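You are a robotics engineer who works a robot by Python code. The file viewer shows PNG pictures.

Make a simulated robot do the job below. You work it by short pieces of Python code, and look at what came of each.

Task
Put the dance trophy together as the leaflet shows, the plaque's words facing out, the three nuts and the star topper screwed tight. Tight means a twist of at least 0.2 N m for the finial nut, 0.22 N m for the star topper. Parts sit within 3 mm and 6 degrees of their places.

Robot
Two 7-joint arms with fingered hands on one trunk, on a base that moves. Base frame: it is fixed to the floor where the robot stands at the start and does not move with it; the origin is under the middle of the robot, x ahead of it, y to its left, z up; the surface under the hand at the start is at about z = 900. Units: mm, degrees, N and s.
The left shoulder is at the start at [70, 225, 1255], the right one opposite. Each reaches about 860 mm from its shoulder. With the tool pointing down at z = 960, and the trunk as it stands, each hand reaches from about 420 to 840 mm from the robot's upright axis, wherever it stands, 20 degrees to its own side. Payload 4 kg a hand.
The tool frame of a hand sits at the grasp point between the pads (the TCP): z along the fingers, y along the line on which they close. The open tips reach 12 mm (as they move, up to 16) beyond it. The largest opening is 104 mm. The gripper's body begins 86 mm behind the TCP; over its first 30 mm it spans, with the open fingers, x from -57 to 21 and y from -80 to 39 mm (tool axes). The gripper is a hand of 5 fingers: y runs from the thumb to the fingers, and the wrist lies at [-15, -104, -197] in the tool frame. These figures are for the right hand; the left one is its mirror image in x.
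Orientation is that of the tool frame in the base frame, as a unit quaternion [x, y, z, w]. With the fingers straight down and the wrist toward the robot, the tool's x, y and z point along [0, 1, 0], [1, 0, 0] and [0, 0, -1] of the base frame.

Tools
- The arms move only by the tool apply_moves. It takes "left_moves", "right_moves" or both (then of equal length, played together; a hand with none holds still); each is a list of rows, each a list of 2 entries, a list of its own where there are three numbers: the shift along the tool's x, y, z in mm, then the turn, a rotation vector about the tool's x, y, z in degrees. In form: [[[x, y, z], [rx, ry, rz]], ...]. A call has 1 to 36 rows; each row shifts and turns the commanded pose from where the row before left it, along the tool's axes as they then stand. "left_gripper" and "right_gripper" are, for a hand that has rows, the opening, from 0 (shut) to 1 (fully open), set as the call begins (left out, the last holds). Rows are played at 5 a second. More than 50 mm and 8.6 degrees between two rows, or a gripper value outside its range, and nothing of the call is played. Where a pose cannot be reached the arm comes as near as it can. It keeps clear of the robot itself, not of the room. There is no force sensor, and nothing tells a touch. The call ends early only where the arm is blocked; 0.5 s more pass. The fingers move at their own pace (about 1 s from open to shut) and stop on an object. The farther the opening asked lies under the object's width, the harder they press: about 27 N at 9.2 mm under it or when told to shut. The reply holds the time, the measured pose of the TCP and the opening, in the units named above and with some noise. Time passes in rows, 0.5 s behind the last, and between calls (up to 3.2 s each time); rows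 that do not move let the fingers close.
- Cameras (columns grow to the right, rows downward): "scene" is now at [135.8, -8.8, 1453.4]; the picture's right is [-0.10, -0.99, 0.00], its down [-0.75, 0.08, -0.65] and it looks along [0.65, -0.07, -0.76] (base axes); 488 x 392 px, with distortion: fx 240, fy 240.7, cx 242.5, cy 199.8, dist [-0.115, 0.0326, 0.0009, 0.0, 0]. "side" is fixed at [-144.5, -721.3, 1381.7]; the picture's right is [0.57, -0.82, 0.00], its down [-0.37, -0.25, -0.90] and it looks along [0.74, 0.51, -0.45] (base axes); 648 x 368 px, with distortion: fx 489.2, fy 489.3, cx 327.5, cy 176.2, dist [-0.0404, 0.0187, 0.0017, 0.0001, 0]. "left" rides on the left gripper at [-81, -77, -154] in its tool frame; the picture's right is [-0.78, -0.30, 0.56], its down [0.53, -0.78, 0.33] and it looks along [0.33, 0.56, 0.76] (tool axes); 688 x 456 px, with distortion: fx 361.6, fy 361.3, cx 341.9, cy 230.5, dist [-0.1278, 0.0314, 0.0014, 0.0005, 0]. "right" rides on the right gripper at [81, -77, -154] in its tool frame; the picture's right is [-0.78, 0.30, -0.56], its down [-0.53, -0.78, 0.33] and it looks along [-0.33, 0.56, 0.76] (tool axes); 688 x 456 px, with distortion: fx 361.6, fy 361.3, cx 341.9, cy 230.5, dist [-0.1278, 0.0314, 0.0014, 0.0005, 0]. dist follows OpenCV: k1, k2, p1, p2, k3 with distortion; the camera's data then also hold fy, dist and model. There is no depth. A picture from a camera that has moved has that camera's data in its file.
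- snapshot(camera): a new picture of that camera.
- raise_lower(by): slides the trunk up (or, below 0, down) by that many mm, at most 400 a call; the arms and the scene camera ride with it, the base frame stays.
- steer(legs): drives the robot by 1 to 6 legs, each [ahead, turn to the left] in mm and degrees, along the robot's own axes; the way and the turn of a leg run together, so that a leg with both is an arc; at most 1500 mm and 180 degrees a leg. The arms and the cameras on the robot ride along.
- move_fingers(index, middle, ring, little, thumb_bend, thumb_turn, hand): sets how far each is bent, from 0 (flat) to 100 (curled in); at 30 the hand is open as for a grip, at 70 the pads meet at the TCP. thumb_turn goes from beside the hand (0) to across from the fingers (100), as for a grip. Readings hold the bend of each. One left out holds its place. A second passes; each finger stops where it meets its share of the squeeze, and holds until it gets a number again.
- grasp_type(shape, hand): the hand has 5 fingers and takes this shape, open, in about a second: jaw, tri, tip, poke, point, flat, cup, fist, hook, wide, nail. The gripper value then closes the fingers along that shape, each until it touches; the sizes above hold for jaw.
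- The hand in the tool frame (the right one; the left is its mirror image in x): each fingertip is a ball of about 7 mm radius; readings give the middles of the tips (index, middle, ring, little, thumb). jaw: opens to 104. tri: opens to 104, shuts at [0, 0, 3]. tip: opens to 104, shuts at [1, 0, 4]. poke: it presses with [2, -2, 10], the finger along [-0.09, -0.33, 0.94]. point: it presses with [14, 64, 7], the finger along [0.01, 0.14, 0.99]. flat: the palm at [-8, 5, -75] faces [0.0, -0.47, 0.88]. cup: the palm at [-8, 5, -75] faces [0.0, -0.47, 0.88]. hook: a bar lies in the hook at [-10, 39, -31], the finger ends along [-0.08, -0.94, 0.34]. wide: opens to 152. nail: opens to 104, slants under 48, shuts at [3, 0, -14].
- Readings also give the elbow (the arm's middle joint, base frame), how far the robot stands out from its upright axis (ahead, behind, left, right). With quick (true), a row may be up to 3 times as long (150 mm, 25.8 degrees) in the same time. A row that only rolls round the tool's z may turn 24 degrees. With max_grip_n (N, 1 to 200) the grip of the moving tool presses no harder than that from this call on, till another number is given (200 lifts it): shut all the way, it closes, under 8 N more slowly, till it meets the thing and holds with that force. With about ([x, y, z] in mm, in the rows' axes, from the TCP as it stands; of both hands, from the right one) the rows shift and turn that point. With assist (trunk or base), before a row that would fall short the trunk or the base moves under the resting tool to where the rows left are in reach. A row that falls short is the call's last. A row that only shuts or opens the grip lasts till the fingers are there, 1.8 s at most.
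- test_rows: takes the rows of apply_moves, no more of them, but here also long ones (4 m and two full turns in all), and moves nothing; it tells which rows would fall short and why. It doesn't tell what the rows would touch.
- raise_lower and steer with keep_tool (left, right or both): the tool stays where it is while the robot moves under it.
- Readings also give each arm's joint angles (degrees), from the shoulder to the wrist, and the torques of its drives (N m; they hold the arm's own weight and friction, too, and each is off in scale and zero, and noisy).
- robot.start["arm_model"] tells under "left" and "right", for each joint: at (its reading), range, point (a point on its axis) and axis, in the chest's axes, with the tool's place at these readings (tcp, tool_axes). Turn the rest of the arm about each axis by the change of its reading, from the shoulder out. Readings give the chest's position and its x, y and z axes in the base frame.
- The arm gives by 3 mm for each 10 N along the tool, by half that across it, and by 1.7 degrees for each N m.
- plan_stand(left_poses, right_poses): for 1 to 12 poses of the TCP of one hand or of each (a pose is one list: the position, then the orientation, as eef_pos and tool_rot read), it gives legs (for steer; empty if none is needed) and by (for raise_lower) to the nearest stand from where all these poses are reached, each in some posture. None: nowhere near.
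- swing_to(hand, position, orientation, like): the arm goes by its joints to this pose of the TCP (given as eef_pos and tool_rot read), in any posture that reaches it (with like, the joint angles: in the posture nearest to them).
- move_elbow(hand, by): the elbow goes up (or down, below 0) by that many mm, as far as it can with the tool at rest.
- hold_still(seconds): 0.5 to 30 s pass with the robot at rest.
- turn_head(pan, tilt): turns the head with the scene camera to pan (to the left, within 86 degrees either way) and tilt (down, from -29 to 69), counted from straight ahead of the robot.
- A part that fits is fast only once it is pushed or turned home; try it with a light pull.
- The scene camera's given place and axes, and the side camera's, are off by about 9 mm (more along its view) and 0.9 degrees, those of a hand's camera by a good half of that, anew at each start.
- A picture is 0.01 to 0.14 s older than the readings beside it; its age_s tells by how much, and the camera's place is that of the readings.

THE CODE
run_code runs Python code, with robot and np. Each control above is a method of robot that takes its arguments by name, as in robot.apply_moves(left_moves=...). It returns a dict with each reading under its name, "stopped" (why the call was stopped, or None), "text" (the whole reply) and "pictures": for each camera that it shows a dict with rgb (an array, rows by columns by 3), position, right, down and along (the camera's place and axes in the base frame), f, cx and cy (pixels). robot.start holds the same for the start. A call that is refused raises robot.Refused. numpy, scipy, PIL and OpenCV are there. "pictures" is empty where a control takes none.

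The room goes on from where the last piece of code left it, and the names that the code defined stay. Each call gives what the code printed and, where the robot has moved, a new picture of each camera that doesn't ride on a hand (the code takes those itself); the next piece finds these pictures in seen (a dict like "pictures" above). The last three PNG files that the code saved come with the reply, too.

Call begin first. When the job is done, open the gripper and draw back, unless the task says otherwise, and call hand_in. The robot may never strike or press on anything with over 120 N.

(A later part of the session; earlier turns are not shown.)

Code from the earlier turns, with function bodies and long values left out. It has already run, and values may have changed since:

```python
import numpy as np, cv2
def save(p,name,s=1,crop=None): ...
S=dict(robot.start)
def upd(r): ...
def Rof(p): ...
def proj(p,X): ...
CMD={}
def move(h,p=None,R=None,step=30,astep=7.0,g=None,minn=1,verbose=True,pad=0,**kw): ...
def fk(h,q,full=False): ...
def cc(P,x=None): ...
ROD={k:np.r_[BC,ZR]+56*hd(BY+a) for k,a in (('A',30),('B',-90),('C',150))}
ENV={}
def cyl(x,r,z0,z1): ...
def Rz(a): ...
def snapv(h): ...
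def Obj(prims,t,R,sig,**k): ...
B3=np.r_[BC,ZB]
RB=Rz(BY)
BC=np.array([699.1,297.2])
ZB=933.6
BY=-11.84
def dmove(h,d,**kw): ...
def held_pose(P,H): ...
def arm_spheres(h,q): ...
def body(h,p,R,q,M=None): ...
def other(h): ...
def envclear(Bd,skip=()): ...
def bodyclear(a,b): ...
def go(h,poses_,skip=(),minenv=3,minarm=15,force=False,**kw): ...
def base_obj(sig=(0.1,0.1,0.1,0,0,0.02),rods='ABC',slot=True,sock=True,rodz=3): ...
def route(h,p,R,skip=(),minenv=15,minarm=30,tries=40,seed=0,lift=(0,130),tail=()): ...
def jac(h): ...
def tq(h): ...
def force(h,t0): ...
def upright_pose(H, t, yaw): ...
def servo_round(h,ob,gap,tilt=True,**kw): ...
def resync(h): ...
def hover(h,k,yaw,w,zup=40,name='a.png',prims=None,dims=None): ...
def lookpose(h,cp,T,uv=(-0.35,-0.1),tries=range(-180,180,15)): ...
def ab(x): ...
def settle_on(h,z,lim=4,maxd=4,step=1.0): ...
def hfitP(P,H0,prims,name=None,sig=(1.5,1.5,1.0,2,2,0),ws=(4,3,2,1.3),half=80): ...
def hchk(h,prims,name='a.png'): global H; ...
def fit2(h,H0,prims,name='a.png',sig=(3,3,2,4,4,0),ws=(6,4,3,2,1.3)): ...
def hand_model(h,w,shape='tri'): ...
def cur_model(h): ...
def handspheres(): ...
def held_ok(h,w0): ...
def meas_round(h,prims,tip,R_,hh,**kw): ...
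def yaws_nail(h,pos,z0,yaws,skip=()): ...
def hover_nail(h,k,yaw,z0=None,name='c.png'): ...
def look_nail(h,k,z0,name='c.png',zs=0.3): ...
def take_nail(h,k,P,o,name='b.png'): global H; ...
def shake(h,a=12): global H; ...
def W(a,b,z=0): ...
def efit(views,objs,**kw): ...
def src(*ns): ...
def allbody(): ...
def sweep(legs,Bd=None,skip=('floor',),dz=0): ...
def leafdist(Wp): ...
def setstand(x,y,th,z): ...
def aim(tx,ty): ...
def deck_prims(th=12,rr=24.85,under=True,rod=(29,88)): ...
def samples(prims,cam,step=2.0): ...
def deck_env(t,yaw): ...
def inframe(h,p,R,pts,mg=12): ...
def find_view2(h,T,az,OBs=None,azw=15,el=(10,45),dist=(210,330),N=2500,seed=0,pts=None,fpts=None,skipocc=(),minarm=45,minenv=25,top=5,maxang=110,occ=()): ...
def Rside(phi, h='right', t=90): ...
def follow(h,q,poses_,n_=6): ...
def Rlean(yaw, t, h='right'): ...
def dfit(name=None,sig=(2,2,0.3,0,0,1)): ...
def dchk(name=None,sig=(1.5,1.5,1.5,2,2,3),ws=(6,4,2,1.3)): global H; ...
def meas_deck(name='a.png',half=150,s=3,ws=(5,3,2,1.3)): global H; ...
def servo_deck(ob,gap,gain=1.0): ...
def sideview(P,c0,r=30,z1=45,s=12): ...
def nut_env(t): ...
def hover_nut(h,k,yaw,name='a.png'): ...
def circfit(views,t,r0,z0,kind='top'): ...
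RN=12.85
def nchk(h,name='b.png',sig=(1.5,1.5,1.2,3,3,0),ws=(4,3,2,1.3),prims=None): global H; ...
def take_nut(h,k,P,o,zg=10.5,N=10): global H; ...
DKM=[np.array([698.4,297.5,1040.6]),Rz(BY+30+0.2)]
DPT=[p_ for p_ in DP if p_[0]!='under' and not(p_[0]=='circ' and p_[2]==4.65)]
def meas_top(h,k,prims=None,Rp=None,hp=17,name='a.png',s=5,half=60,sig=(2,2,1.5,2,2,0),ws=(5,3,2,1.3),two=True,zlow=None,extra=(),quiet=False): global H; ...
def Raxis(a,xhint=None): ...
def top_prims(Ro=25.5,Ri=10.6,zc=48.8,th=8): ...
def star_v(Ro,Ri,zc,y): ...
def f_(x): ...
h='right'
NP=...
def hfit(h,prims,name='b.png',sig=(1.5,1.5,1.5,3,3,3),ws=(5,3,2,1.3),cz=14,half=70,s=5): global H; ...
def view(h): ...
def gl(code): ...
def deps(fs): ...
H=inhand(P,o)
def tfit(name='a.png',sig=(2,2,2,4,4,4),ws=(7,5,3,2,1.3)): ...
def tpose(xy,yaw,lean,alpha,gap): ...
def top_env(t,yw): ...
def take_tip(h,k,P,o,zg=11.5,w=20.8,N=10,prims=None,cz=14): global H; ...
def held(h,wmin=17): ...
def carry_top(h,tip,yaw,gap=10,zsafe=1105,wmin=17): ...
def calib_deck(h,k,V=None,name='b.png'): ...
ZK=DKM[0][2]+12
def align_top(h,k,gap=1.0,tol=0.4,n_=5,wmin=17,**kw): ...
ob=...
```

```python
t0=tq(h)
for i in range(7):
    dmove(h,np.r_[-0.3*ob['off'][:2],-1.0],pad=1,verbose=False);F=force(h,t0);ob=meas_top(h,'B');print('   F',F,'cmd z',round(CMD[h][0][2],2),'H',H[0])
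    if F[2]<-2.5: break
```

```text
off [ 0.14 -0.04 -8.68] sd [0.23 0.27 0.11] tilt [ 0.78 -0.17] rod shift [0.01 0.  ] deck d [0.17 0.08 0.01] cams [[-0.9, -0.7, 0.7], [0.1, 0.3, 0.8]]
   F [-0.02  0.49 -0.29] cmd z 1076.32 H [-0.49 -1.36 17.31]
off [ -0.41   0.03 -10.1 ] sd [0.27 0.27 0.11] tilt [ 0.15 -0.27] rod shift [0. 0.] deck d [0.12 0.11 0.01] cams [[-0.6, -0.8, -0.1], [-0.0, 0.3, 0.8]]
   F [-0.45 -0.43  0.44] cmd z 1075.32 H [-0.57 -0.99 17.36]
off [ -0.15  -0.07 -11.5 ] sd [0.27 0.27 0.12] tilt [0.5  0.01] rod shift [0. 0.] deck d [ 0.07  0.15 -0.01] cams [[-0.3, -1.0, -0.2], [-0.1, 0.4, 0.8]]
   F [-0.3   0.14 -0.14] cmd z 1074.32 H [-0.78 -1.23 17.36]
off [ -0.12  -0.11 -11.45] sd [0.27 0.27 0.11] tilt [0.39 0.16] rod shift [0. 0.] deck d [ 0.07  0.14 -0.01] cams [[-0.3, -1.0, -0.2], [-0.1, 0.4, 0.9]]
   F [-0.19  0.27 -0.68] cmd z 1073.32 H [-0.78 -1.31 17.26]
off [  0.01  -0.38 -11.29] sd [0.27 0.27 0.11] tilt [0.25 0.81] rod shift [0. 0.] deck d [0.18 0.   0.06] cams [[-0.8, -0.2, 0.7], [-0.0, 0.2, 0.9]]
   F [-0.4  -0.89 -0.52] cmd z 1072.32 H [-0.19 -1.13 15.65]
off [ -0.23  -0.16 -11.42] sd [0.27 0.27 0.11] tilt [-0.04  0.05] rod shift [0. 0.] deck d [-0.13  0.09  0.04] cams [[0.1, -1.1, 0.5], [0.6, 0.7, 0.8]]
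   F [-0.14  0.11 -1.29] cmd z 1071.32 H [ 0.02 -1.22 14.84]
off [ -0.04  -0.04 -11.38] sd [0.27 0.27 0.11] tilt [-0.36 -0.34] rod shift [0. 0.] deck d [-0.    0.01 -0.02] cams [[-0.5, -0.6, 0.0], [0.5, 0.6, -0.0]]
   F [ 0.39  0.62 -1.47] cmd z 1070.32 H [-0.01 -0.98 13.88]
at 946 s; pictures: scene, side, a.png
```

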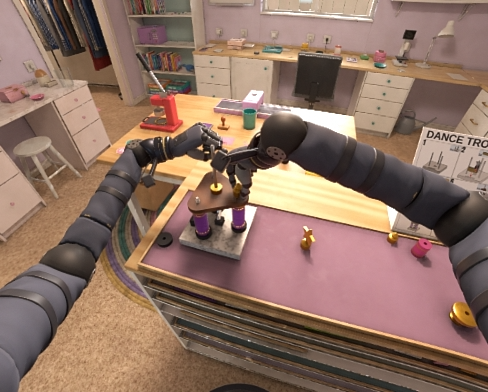

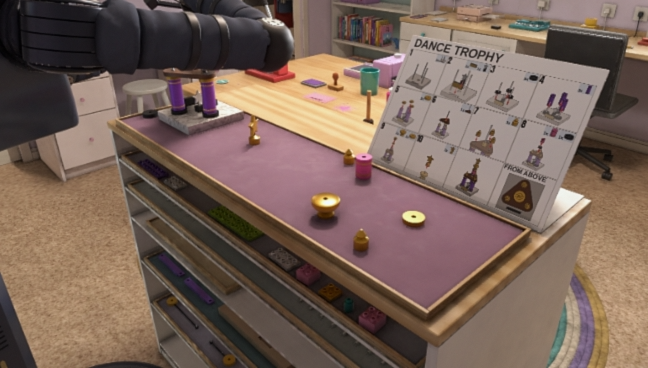

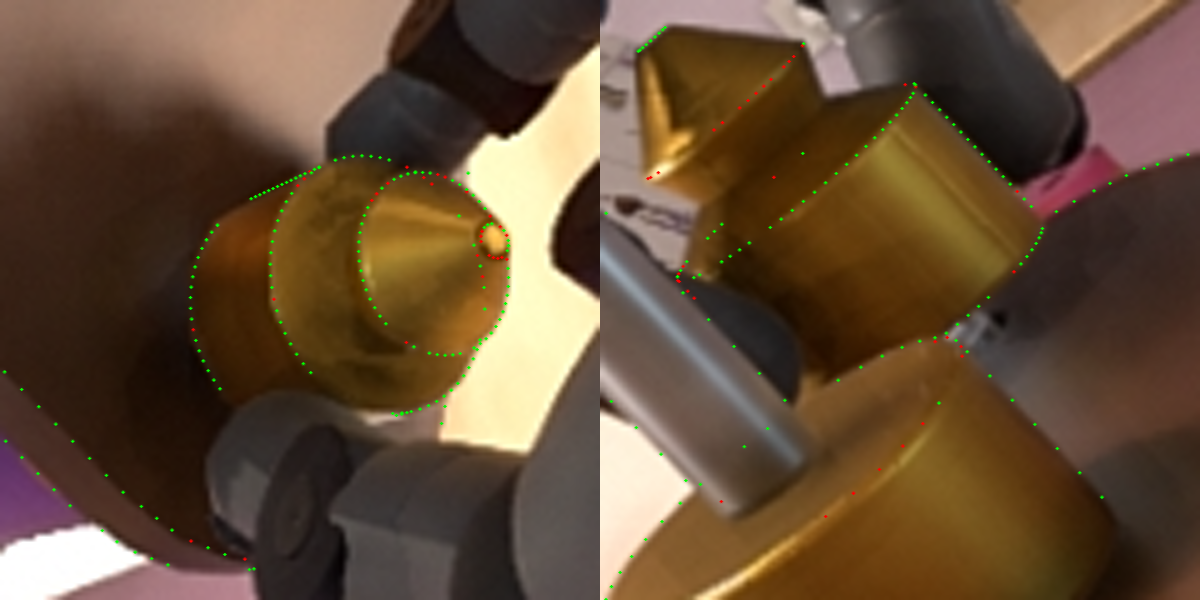

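```python
print(S['right_fingertips'],S['right_gripper_width'],S['right_bend'])
def yaw_of(R): return float(np.degrees(np.arctan2(R[1,1],R[0,1])))
def turn(h,da,dz=0,hxy=(0,-1.0),astep=8,pad=0,**kw):
    p0,R0_=CMD[h];c_=p0+R0_@np.r_[hxy,0];R=Rz(da)@R0_
    return move(h,c_-R@np.r_[hxy,0]+[0,0,dz],R,astep=astep,verbose=False,pad=pad,**kw)
def wrench(h,t0):
    J=jac(h);w=np.array([1,1,1,1,4,5,5.]);A=J.T*w[:,None]
    reg=np.diag([0.02,0.02,0.02,3,3,0.05])
    return np.linalg.lstsq(np.vstack([A,reg]),np.r_[(tq(h)-t0)*w,np.zeros(6)],rcond=None)[0]
LOG=[]
for i in range(3):
    turn(h,-20,pad=1);ob=meas_top(h,'B',name='a.png');print('   yaw',round(yaw_of(CMD[h][1])),'tq',tq(h),'q',S['right_joint angles'],'H',H[0],'w',S['right_gripper_width'])
```

```text
[[0.3, 16.4, 3.5], [-6.4, -3.1, -49.3], [-24.2, -7.3, -56.1], [-35.9, -8.5, -63.1], [0.1, -19.9, 2.8]] 19.1 [61.0, 94.0, 96.0, 97.0, 62.0, 100.0]
off [  0.17  -0.11 -11.33] sd [0.27 0.27 0.11] tilt [-0.61 -0.29] rod shift [0. 0.] deck d [ 0.12 -0.01 -0.02] cams [[-1.1, -0.5, -0.1], [0.5, 0.7, -0.0]]
   yaw 16 tq [19.87 -0.6   6.65  1.54 -0.7   0.27 -0.09] q [78.4, 16.7, -75.3, 101.1, 46.1, -85.7, 63.7] H [-0.79 -0.97 13.79] w 19.1
off [  0.21   0.08 -11.32] sd [0.27 0.27 0.11] tilt [-0.46 -0.42] rod shift [0. 0.] deck d [ 0.03  0.04 -0.12] cams [[-0.6, -0.5, -0.7], [0.6, 0.3, 0.2]]
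   yaw -4 tq [19.8  -1.38  6.03  1.57 -0.67  0.13 -0.08] q [78.5, 10.4, -75.8, 97.9, 40.7, -99.7, 81.3] H [-0.4  -1.17 13.19] w 19.0
off [  0.18   0.03 -11.21] sd [0.27 0.27 0.11] tilt [-0.92  0.01] rod shift [0. 0.] deck d [ 0.09  0.05 -0.04] cams [[-0.7, -0.5, 0.3], [0.3, 0.3, 0.8]]
   yaw -24 tq [19.77 -1.06  6.17  1.21 -0.55 -0.26 -0.1 ] q [85.5, 5.1, -83.3, 91.3, 47.4, -107.1, 102.2] H [-0.48 -1.26 13.55] w 19.1
at 949 s; pictures: scene, side, a.png
```

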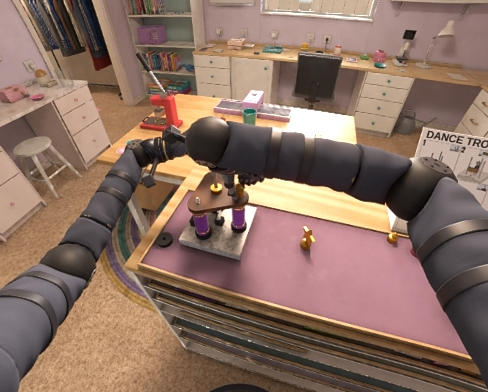

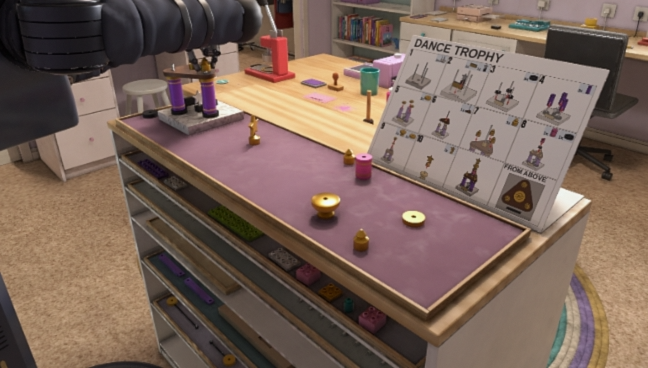

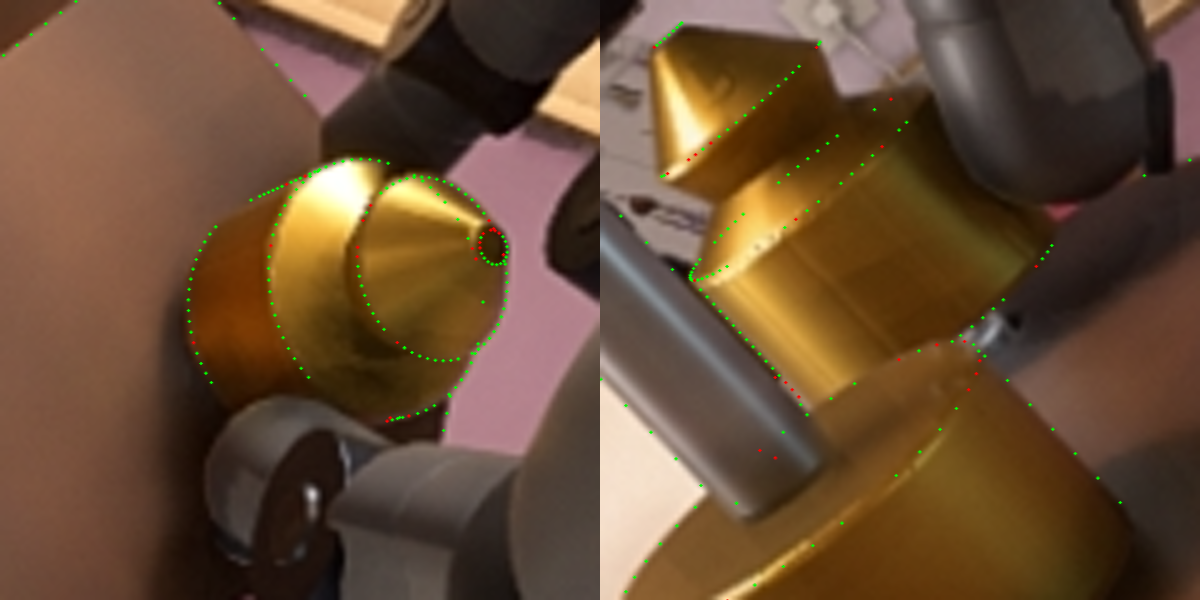

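```python
def nut_obs(h,k,prims=None,name=None,two=True,z0=None,sig=(0.6,0.6,1.0,1,1,0),Rp=None,hp=17,Rz0=None):
    # pose of the part sitting on rod k, from both cameras
    prims=NP if prims is None else prims;P=snapv(h);V=[P]+([snapv(other(h))] if two else []);t=np.r_[ROD[k][:2],NZ[k] if z0 is None else z0]
    occ=[cyl(t,(RN if Rp is None else Rp)+0.3,t[2],t[2]+hp)]
    o=efit(V,[Obj(DPT,DKM[0],DKM[1],[0.15,0.15,0.05,0,0,0.1],self=['deck','rodD'],name='deck',step=2.5,occ=occ),Obj(prims,t,np.eye(3) if Rz0 is None else Rz0,sig,name='part',step=0.9,self=['rod'+k,'n'+k])],ws=(4,2.5,1.5),name=name,s=5,crop=(t+[0,0,8],60),camsig=(0.9,0.06),verbose=False)
    ob=o[1];ob['P']=P;ob['V']=V;NZ[k]=ob['t'][2]-o[0]['d'][2];ob['rel']=ob['t']-P['TP']-ob['cams'][0];return ob
NZ={'B':1056.7}
def centre(h,k,zg=11.0,tl=None,gain=0.8,**kw):
    tl=np.array([0.2 if h=='right' else -0.2,-0.9,3.4]) if tl is None else np.array(tl)
    ob=nut_obs(h,k,**kw);e_=ob['rel']+[0,0,zg]-ob['P']['TR']@tl
    if np.linalg.norm(e_[:2])>0.5 or abs(e_[2])>0.8: dmove(h,e_*gain,step=4,verbose=False)
    return ob,e_
def stroke(h,k,y0,y1,w=18.5,wo=34,press=1.0,N=30,zg=11.5,name=None,two=True):
    grip_q(h,wo/104);turn(h,y0-yaw_of(CMD[h][1]),dz=press*0.7)
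    ob,e_=centre(h,k,zg,name=name,two=two)
    grip_q(h,w/104,N);w0=S[h+'_gripper_width'];ta=tq(h)
    turn(h,y1-y0,dz=-press);tb_=tq(h)
    print(k,'gap',round(NZ[k]-ZK,2),'e',e_,'cams',np.round(ob['cams'][0],1),'w',w0,S[h+'_gripper_width'],'tq end',tb_[4:],'t',S['time_s'])
def grip_q(h,g,N=None):
    kw={} if N is None else dict(max_grip_n=N)
    r=upd(robot.apply_moves(**{h+'_moves':[[[0,0,0],[0,0,0]]],h+'_gripper':g},**kw));assert not r['stopped'],r['stopped']
import time;tt0=time.time()
for i in range(6): stroke(h,'B',36,-26,name='a.png')
print(time.time()-tt0)
```

```text
B gap 3.65 e [-0.15 -0.42  0.42] cams [ 0.3 -1.6  0.1] w 22.9 20.3 tq end [-0.54 -0.32 -0.09] t 956.0
B gap 3.45 e [ 0.61 -0.67 -0.71] cams [-0.2 -0.3 -0.1] w 20.6 22.3 tq end [-1.29 -0.03  0.1 ] t 963.8
B gap 3.28 e [-1.32 -0.31  0.53] cams [-0.2 -0.5  0.2] w 22.1 22.5 tq end [-0.88 -0.44 -0.08] t 971.6
B gap 3.16 e [ 0.86 -0.06 -0.12] cams [-0.5 -0.9  0.3] w 21.5 21.3 tq end [-0.64  0.02  0.02] t 978.7
B gap 2.98 e [0.6  0.94 0.5 ] cams [-0.7 -1.1  0.3] w 21.9 20.5 tq end [-0.71 -0.09  0.03] t 985.9
B gap 2.77 e [-0.21  0.35 -0.77] cams [-0.5 -1.   0.1] w 20.9 22.4 tq end [-0.71  0.17 -0.02] t 992.6
124.11608982086182
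at 993 s; pictures: scene, side, a.png
```

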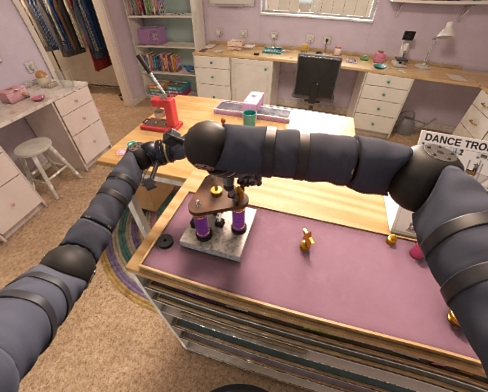

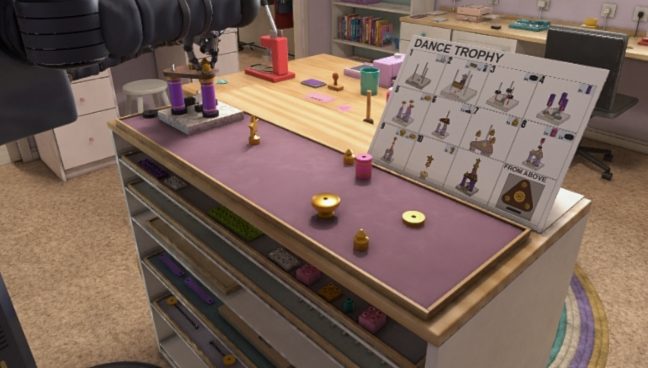

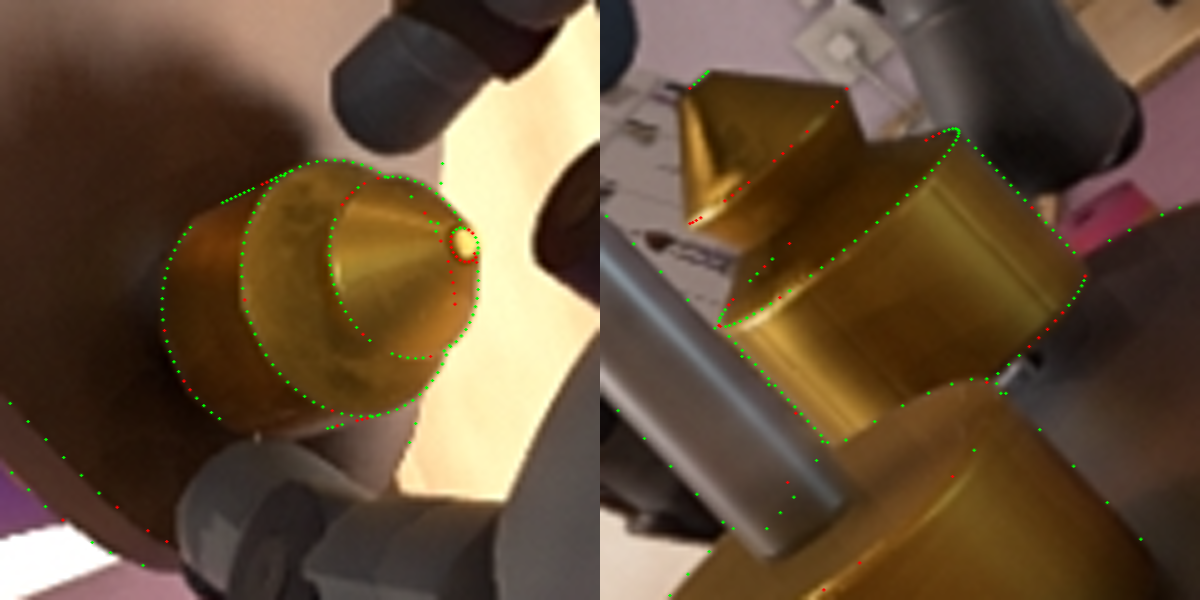

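```python
print(envclear(arm_spheres(h,S['right_joint angles'])),bodyclear(body('right',*CMD['right'],S['right_joint angles']),body('left',*CMD['left'],S['left_joint angles'])),S['chest position'],S['right_joint angles'])
GAP=[]
for i in range(12):
    stroke(h,'B',38,-26,name='a.png');GAP.append(NZ['B']-ZK)
```

```text
(100.69162273324594, 'rodD') 56.781641146436385 [139.1, 196.6, 1263.1] [89.3, 4.6, -89.0, 90.2, 52.3, -104.2, 106.9]
B gap 2.65 e [-0.5   0.57 -0.56] cams [-0.4 -1.1  0.3] w 20.5 21.8 tq end [-0.12 -1.37 -0.24] t 1000.5
B gap 2.43 e [ 1.11 -0.67 -0.46] cams [-0.6 -1.2 -0.2] w 21.7 21.7 tq end [-0.61 -0.55 -0.13] t 1007.8
B gap 2.19 e [-0.38 -0.72  0.66] cams [-0.5 -1.4 -0.2] w 22.5 22.4 tq end [-1.21 -0.06  0.13] t 1016.4
B gap 2.06 e [ 1.08 -0.09 -0.73] cams [-0.7 -0.6  0.7] w 22.7 21.9 tq end [-1.07  0.42  0.16] t 1024.5
B gap 1.86 e [-0.31  0.36  0.  ] cams [-0.6 -0.9 -0.1] w 21.8 23.1 tq end [-0.82 -0.21  0.04] t 1031.5
B gap 1.66 e [-0.32  0.35 -0.65] cams [-0.  -1.9 -0.1] w 22.8 22.7 tq end [-1.01 -0.05  0.  ] t 1038.9
B gap 1.41 e [1.16 0.59 0.35] cams [-0.9 -0.9  0.3] w 24.4 23.9 tq end [-0.96 -0.78 -0.09] t 1048.4
B gap 1.12 e [-1.35  0.   -2.03] cams [-1.1 -0.9  0.2] w 21.7 21.7 tq end [-0.52 -0.26 -0.11] t 1056.0
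B gap 0.94 e [ 0.47 -0.35 -0.15] cams [-0.3 -0.9 -0. ] w 23.3 21.5 tq end [-1.02 -0.1   0.05] t 1063.3
B gap 0.82 e [0.59 0.44 0.48] cams [-0.9 -0.9 -0.3] w 20.1 20.9 tq end [-0.62 -0.18 -0.09] t 1071.0
B gap 0.72 e [-0.56 -0.06 -0.06] cams [-1.6 -0.2 -0. ] w 21.0 21.0 tq end [-0.46 -0.38 -0.1 ] t 1078.4
B gap 0.5 e [-0.23 -0.46 -0.48] cams [ 0.  -0.2 -0.8] w 22.8 22.3 tq end [-0.69 -0.88 -0.04] t 1085.9
at 1086 s; pictures: scene, side, a.png
```

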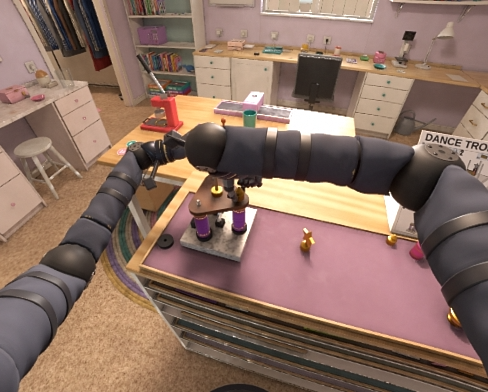

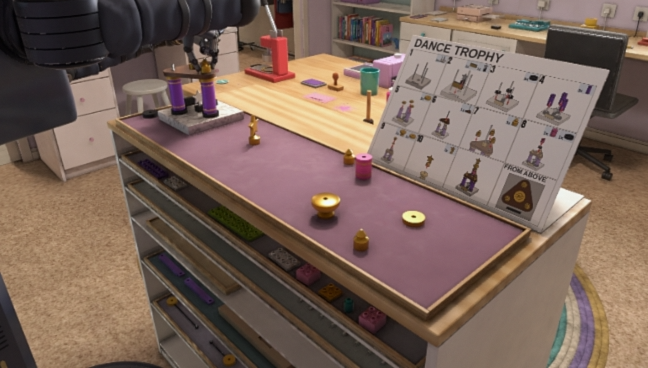

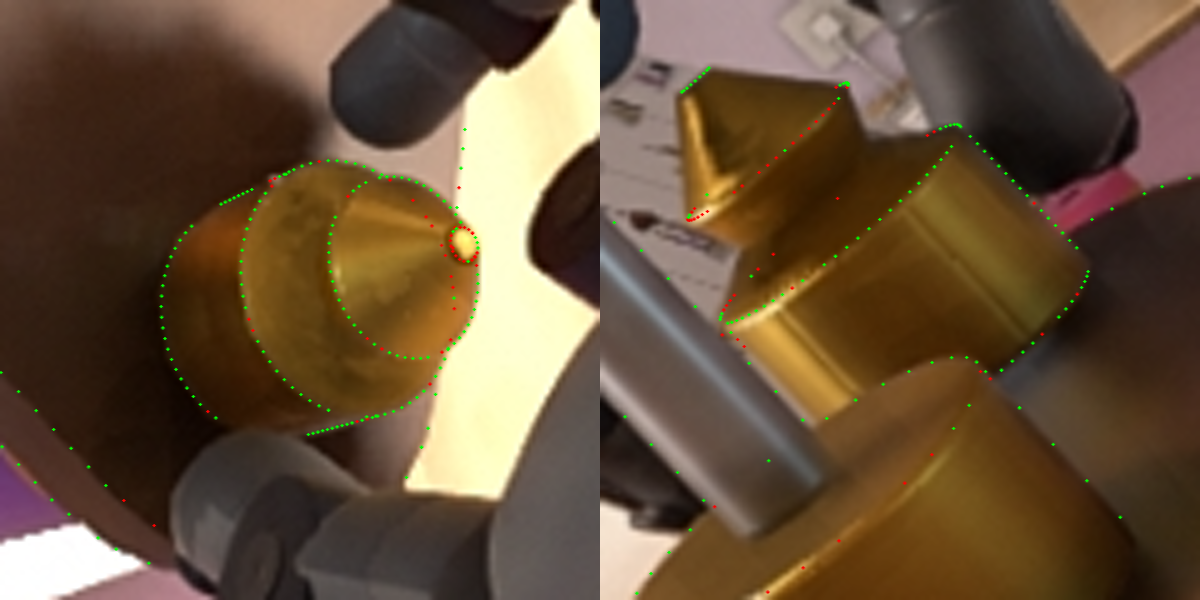

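```python
def twist_raw(h,q=None,t_=None,zc=3.4):
    q=S[h+'_joint angles'] if q is None else q;t_=tq(h) if t_ is None else t_
    P_,R_,pts,axs=fk(h,q,True);c_=P_+R_@[0,0,zc];Jv=np.cross(axs,c_-pts).T[:,4:]/1000;U,sv,Vt=np.linalg.svd(Jv);n_=Vt[-1];w_=axs[4:].T@n_
    n_=n_/w_[2];return float(n_@t_[4:]),n_,sv
print(twist_raw(h))
grip_q(h,38/104);BASE=[]
for rep in range(2):
    turn(h,38-yaw_of(CMD[h][1]),dz=0.7 if rep==0 else 0);row=[round(twist_raw(h)[0],3)]
    for i in range(4):
        turn(h,-16);m_,n_,sv=twist_raw(h);row.append(round(m_,3));BASE.append((yaw_of(CMD[h][1]),m_,S[h+'_joint angles'],tq(h)))
    print(row,n_)
```

```text
(-0.0005152752130152037, array([-0.13,  0.16, -1.16]), array([0.23, 0.22, 0.  ]))
[0.071, 0.146, 0.125, 0.074, 0.178] [-0.13  0.16 -1.16]
[0.034, 0.047, 0.076, 0.114, 0.153] [-0.13  0.16 -1.17]
at 1099 s; pictures: scene, side
```

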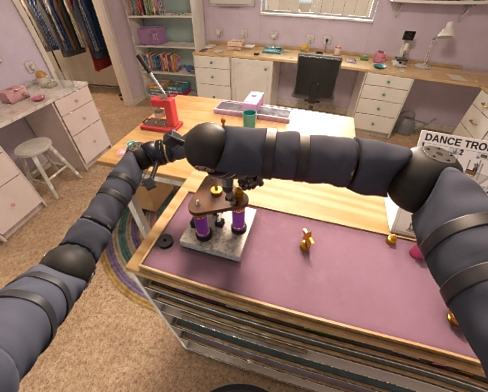

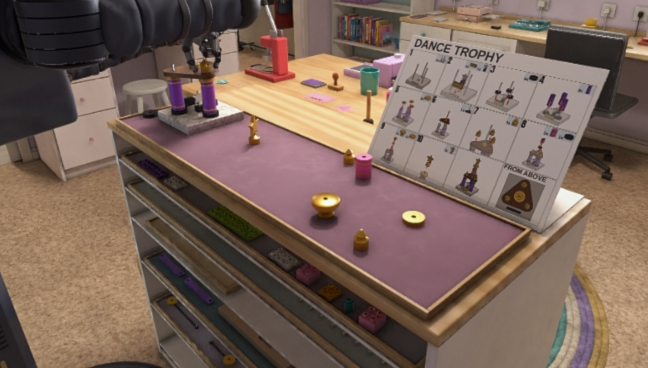

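```python
def twist(h,n_=6):
    v_=[twist_raw(h)[0]]
    for i in range(n_-1): upd(robot.hold_still(seconds=0.5));v_.append(twist_raw(h)[0])
    return float(np.mean(v_)),float(np.std(v_)/np.sqrt(n_-1))
print('free',twist(h,10))
for i in range(4):
    stroke(h,'B',38,-26,name='a.png',w=17.5,zg=12.0);m_=twist(h);print('   twist',m_,S['right_fingertips'][0],S['right_fingertips'][4])
    if m_[0]<-0.1: break
```

```text
free (0.10947274865523049, 0.0065530348043486945)
B gap 0.32 e [ 1.09  0.54 -0.44] cams [-0.6 -1.5 -0.4] w 22.7 21.5 tq end [-0.75 -0.54 -0.07] t 1110.3
   twist (0.10201870816199866, 0.009236740583438643) [1.0, 16.1, 3.1] [1.5, -17.3, 1.8]
B gap 0.03 e [-0.17 -0.26 -0.31] cams [-0.1 -1.1 -0.4] w 22.1 21.0 tq end [-0.48 -0.27 -0.07] t 1119.8
   twist (0.09455689266583593, 0.015371666195360408) [0.9, 16.2, 3.4] [0.7, -17.0, 1.9]
B gap -0.21 e [ 0.01 -0.89 -1.41] cams [-1.1 -1.1 -0.3] w 22.0 23.1 tq end [-1.06 -0.09  0.06] t 1129.7
   twist (0.08111250714160338, 0.014413090057386113) [0.1, 15.2, 3.2] [0.3, -19.1, 1.1]
B gap -0.42 e [ 0.9   0.16 -0.27] cams [-0.9 -0.5 -0.2] w 19.8 19.5 tq end [-0.66 -0.36 -0.04] t 1139.6
   twist (0.10564321904660985, 0.012051936435592329) [1.0, 14.4, 3.7] [-0.4, -18.5, 2.1]
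at 1142 s; pictures: scene, side, a.png
```

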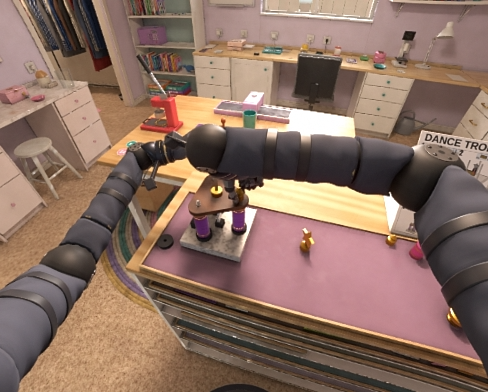

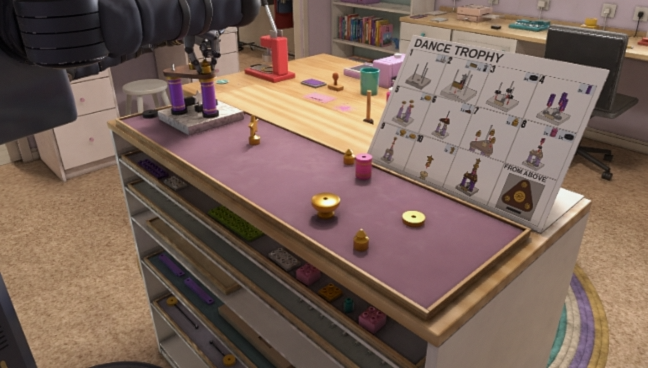

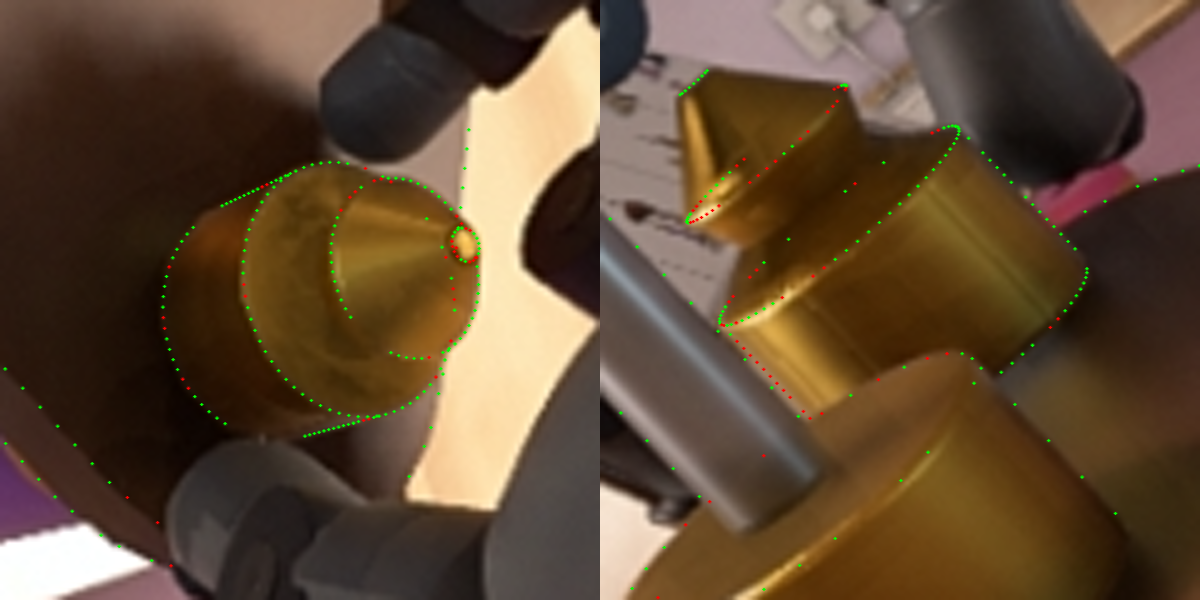

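```python
for i in range(7):
    stroke(h,'B',38,-26,name='a.png',w=17.5,zg=12.2);m_=twist(h,5);print('   twist',round(0.10-m_[0],3),S['right_fingertips'][0],S['right_fingertips'][4])
    if 0.10-m_[0]>0.07: break
```

```text
B gap -0.64 e [-0.54  0.21 -0.05] cams [-0.4 -1.   0.4] w 20.8 21.0 tq end [-0.83 -0.27  0.02] t 1150.6
   twist 0.013 [-0.4, 16.5, 3.7] [0.3, -17.4, 2.6]
B gap -0.85 e [ 0.57 -0.1   0.07] cams [-0.9 -0.7  0.7] w 20.7 20.4 tq end [-0.57 -0.08 -0.04] t 1160.3
   twist 0.01 [0.0, 15.5, 3.2] [0.1, -19.8, 2.0]
B gap -1.14 e [ 0.44 -0.75 -0.38] cams [-1.  -0.3  0.2] w 21.2 21.0 tq end [-1.19 -0.12  0.16] t 1169.7
   twist 0.113 [-0.3, 16.5, 3.1] [1.8, -17.7, 3.6]
at 1172 s; pictures: scene, side, a.png
```

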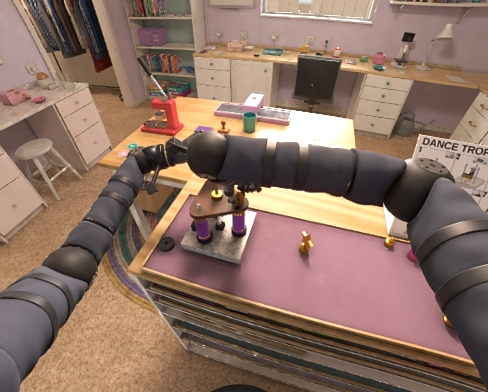

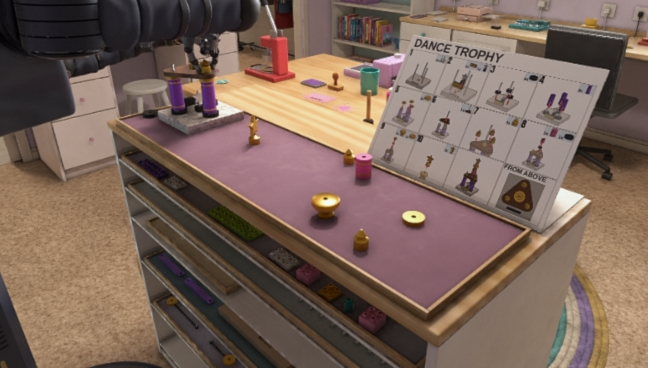

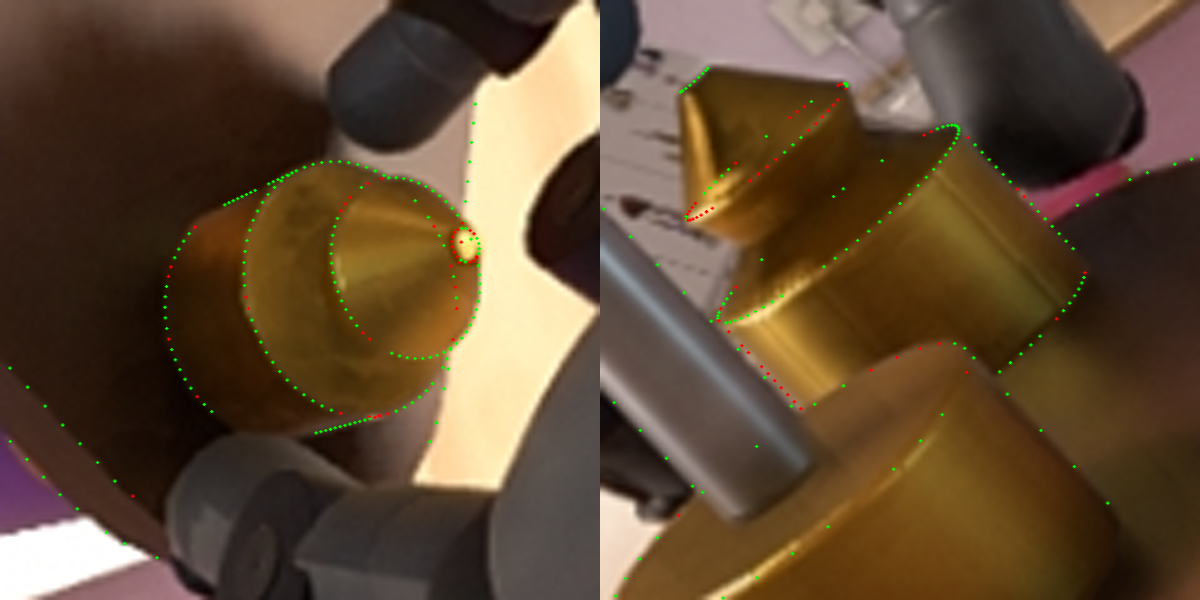

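```python
def base_now(V):
    bo=base_obj(sig=(2,2,0.1,0,0,2),slot=False,sock=False,rods='')
    o=efit(V,[Obj(DPT,DKM[0],DKM[1],[2,2,0.2,0.1,0.1,2],self=['deck','rodD'],name='deck',step=2.5)],ws=(5,3,1.5),verbose=False,camsig=(0.6,0.04))[0];return o['d']
def tighten(h,k,y0,y1,da=8,g=0.0,N=200,zg=12.0,stop=0.34,wo=35,tl=None,**kw):
    grip_q(h,wo/104);turn(h,y0+8-yaw_of(CMD[h][1]),dz=0.5);turn(h,-8);b0=twist(h,7)[0]
    ob,e_=centre(h,k,zg,name='a.png',tl=tl,**kw);print('gap',round(NZ[k]-ZK,2),'e',e_,'free',round(b0,3))
    grip_q(h,g,N);upd(robot.hold_still(seconds=0.8));out=[]
    while yaw_of(CMD[h][1])-da>y1-0.5:
        turn(h,-da);m_=twist(h,4);d_=base_now([snapv(other(h))]);ft=np.array(S[h+'_fingertips']);out.append(b0-m_[0])
        print('  yaw',round(yaw_of(CMD[h][1])),'twist',round(b0-m_[0],3),'+-',round(m_[1],3),'w',S[h+'_gripper_width'],ft[0],ft[4],'deck d',d_[[0,1,5]])
        if b0-m_[0]>stop or abs(d_[5])>2 or np.linalg.norm(d_[:2])>3: break
    return out
print(S['chest position'])
out=tighten(h,'B',30,-20)
```

```text
[138.1, 195.9, 1277.0]
gap -1.16 e [-0.54 -0.07 -0.09] free 0.103
  yaw 22 twist 0.047 +- 0.021 w 15.8 [ 1.2 14.1  4.1] [ -1.2 -16.8   3.4] deck d [ 0.78 -0.71  0.19]
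  yaw 14 twist 0.075 +- 0.019 w 15.7 [ 1.2 14.1  4.1] [  0.1 -16.7   4.1] deck d [ 1.15 -0.64  0.09]
  yaw 6 twist 0.127 +- 0.017 w 15.8 [ 1.2 14.1  4.1] [  2.8 -17.1   2.8] deck d [ 1.34 -0.93  0.28]
  yaw -2 twist 0.15 +- 0.01 w 15.8 [ 1.2 14.1  4.1] [  2.3 -16.3   3. ] deck d [ 1.46 -0.88  0.25]
  yaw -10 twist 0.093 +- 0.008 w 15.8 [ 1.2 14.1  4.1] [  0.6 -17.3   3.2] deck d [ 0.68 -0.28  0.82]
  yaw -18 twist 0.15 +- 0.014 w 15.7 [ 1.2 14.1  4.1] [  0.1 -16.6   3.4] deck d [0.36 0.47 0.27]
at 1194 s; pictures: scene, side, a.png
```

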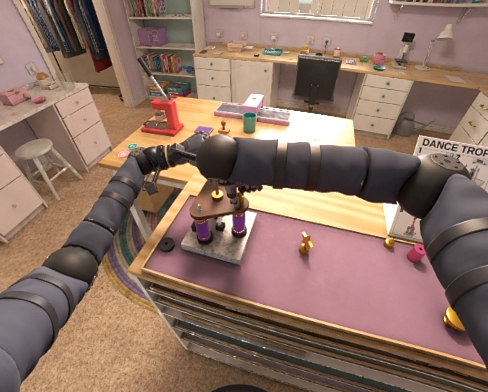

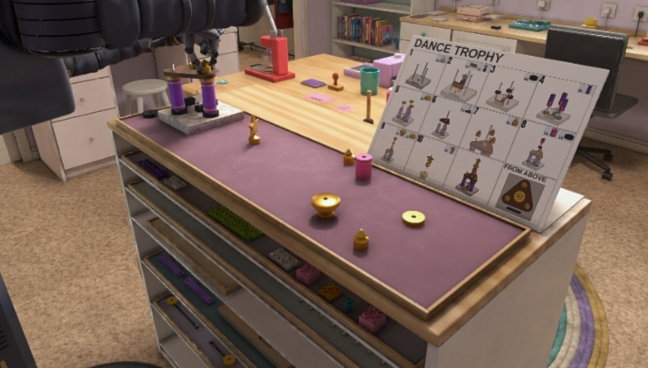

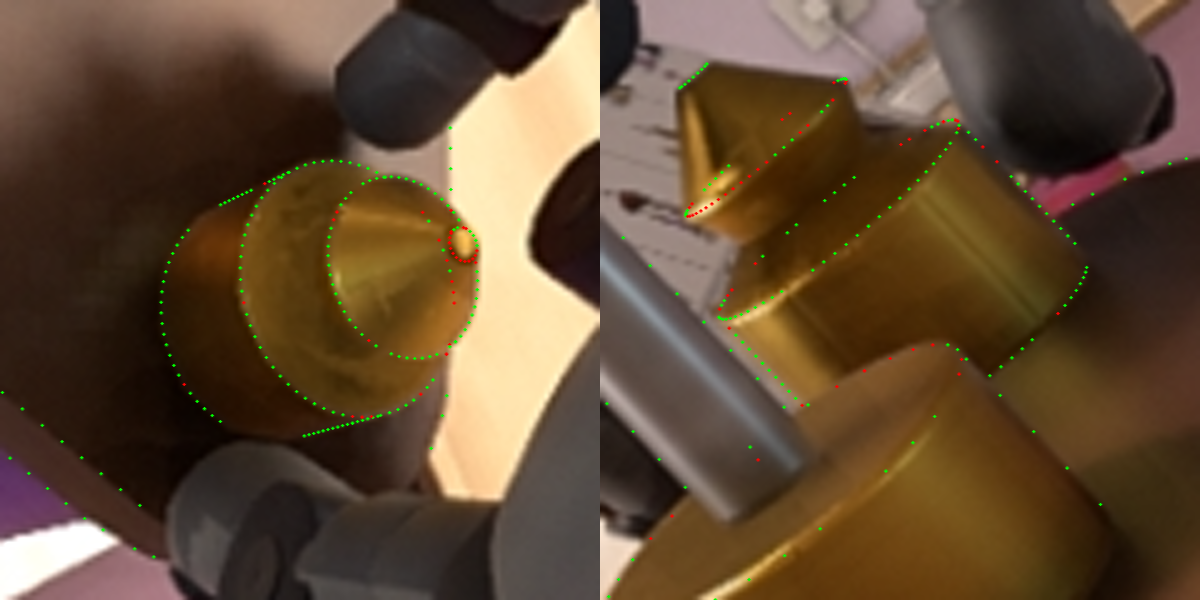

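```python
h='right';print(S['time_s'],S['right_gripper_width'],yaw_of(CMD[h][1]),S['chest position'])
def unwrap(P,k,r=12.85,z0=2,z1=17,span=85,s=6,zb=None):
    # side of the part on rod k, unrolled over world headings
    Q=cc(P);c_=np.r_[ROD[k][:2],NZ[k] if zb is None else zb];d=Q['position']-c_;az=np.degrees(np.arctan2(d[1],d[0]))
    an=np.radians(round(az)+np.arange(-span,span,1/s));zz=np.linspace(z1,z0,90);A_,Z_=np.meshgrid(an,zz)
    X=np.c_[r*np.cos(A_).ravel(),r*np.sin(A_).ravel(),Z_.ravel()]+c_;q=proj(Q,X).astype(np.float32)
    return cv2.remap(P['rgb'],q[:,0].reshape(A_.shape),q[:,1].reshape(A_.shape),cv2.INTER_CUBIC)
def look_nut(h,k):
    ob=nut_obs(h,k);ims=[]
    Pl=dict(ob['V'][1]);Pl['dx']=Pl['dx']+np.r_[Rof(Pl)@ob['cams'][1],0,0,0]
    return ob,unwrap(Pl,k)
grip_q(h,36/104);turn(h,30-yaw_of(CMD[h][1]))
ob,im0=look_nut(h,'B');print('gap',NZ['B']-ZK);save(ob['V'][1],'b.png',2)
save(im0,'a.png')
```

```text
1194.2 15.7 -17.999999999999996 [138.2, 197.2, 1279.9]
gap -1.7358415282531041
at 1198 s; pictures: scene, side, b.png, a.png
```

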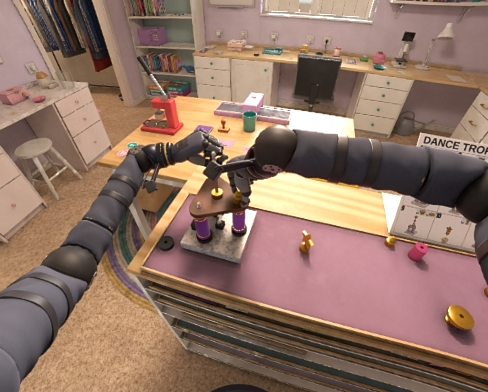

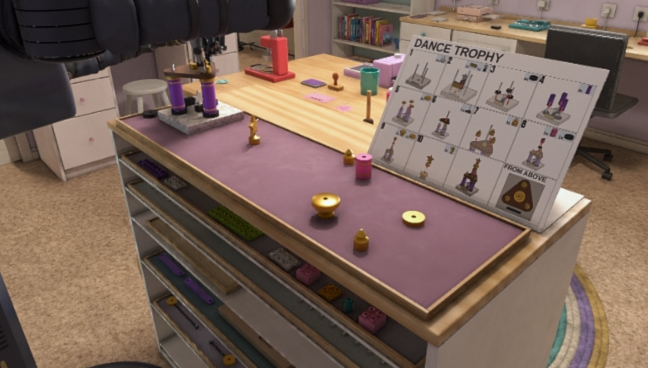

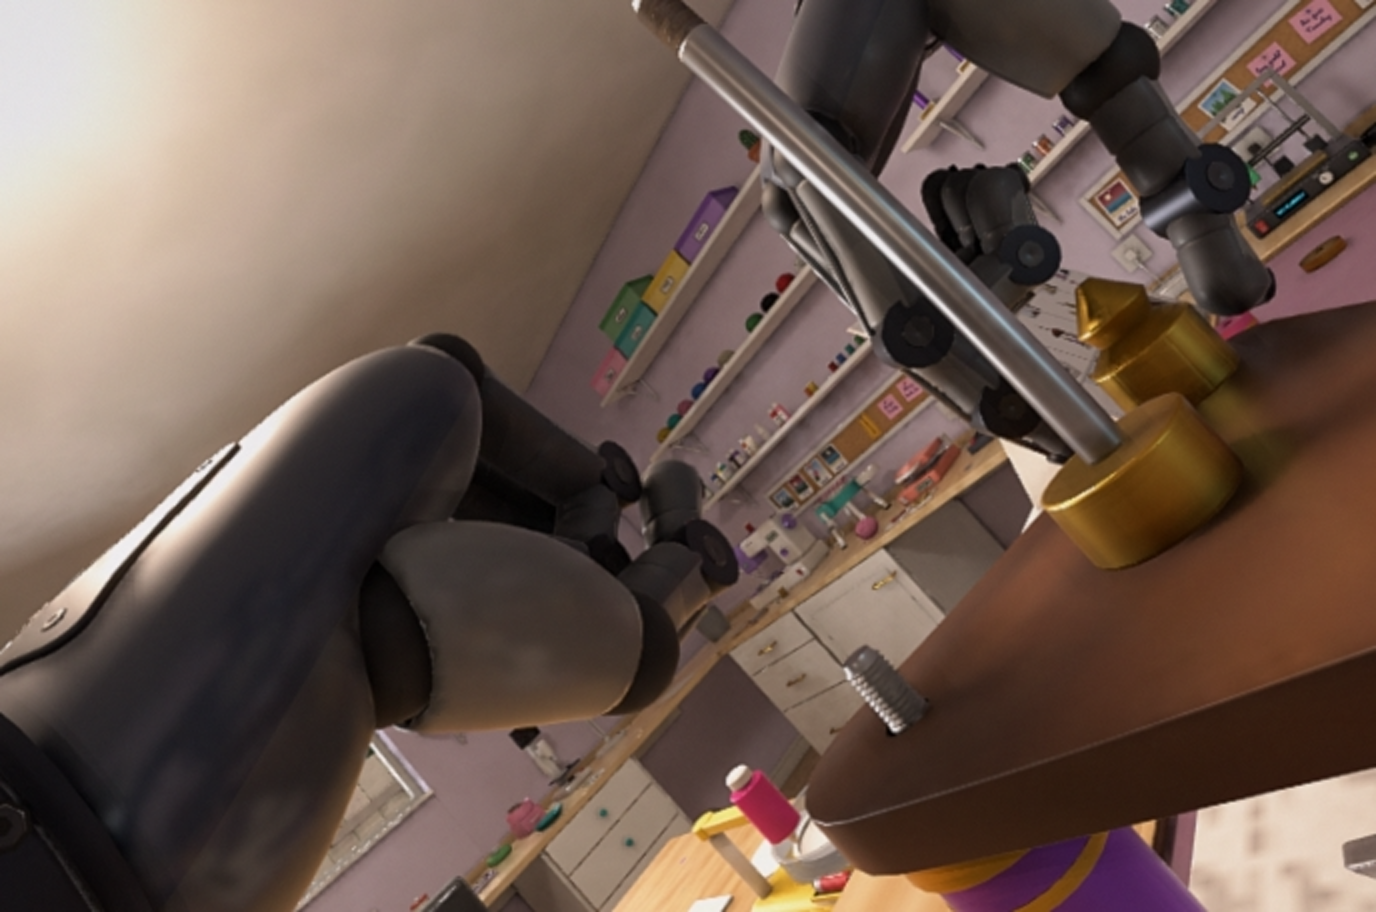

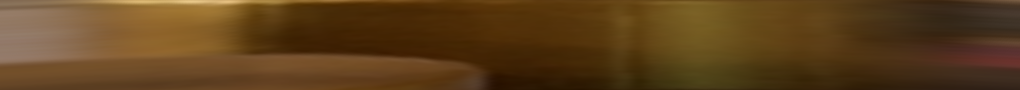

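```python
VV=ob['V']
def refit_trophy(VV,name='a.png',extra=(),apply=True):
    global B3,RB,BC,BY
    bo=base_obj(sig=(3,3,0.2,0.3,0.3,2),slot=False,sock=False,rods='');pr=list(bo['prims'])
    # deck prims expressed in the base's frame cannot be mixed in, so fit the two bodies side by side
    o=efit(VV,[bo,Obj(DPT,DKM[0],DKM[1],[3,3,0.5,0.5,0.5,2],self=['deck','rodD'],name='deck',step=2)]+list(extra),ws=(6,4,2,1.3),name=name,s=1.3,camsig=(0.6,0.04))
    return o
o=refit_trophy(VV,extra=[Obj(NP,np.r_[ROD['B'][:2],ZK-1.3],np.eye(3),[3,3,1,1,1,0],name='nut',step=0.9,self=['rodB'])])
```

```text
cams [[-0.38, -0.43, 0.02], [0.34, 0.43, 0.47]]
base t [697.54 297.34 933.69] d [-1.56  0.14  0.09 -0.32 -0.38 -0.06] sd [0.44 0.45 0.18 0.23 0.23 0.07] inl [(0, 71, 72), (1, 4, 4)]
deck t [ 700.17  297.18 1040.33] d [ 2.01 -0.15 -0.73  0.17  0.03  0.06] sd [0.42 0.42 0.22 0.04 0.04 0.05] inl [(0, 339, 357), (1, 234, 257)]
nut t [ 687.94  242.39 1051.02] d [ 0.33 -0.   -0.73  0.41  0.13  0.  ] sd [0.42 0.42 0.23 0.17 0.17 0.  ] inl [(0, 154, 178), (1, 89, 116)]
at 1198 s; pictures: a.png
```

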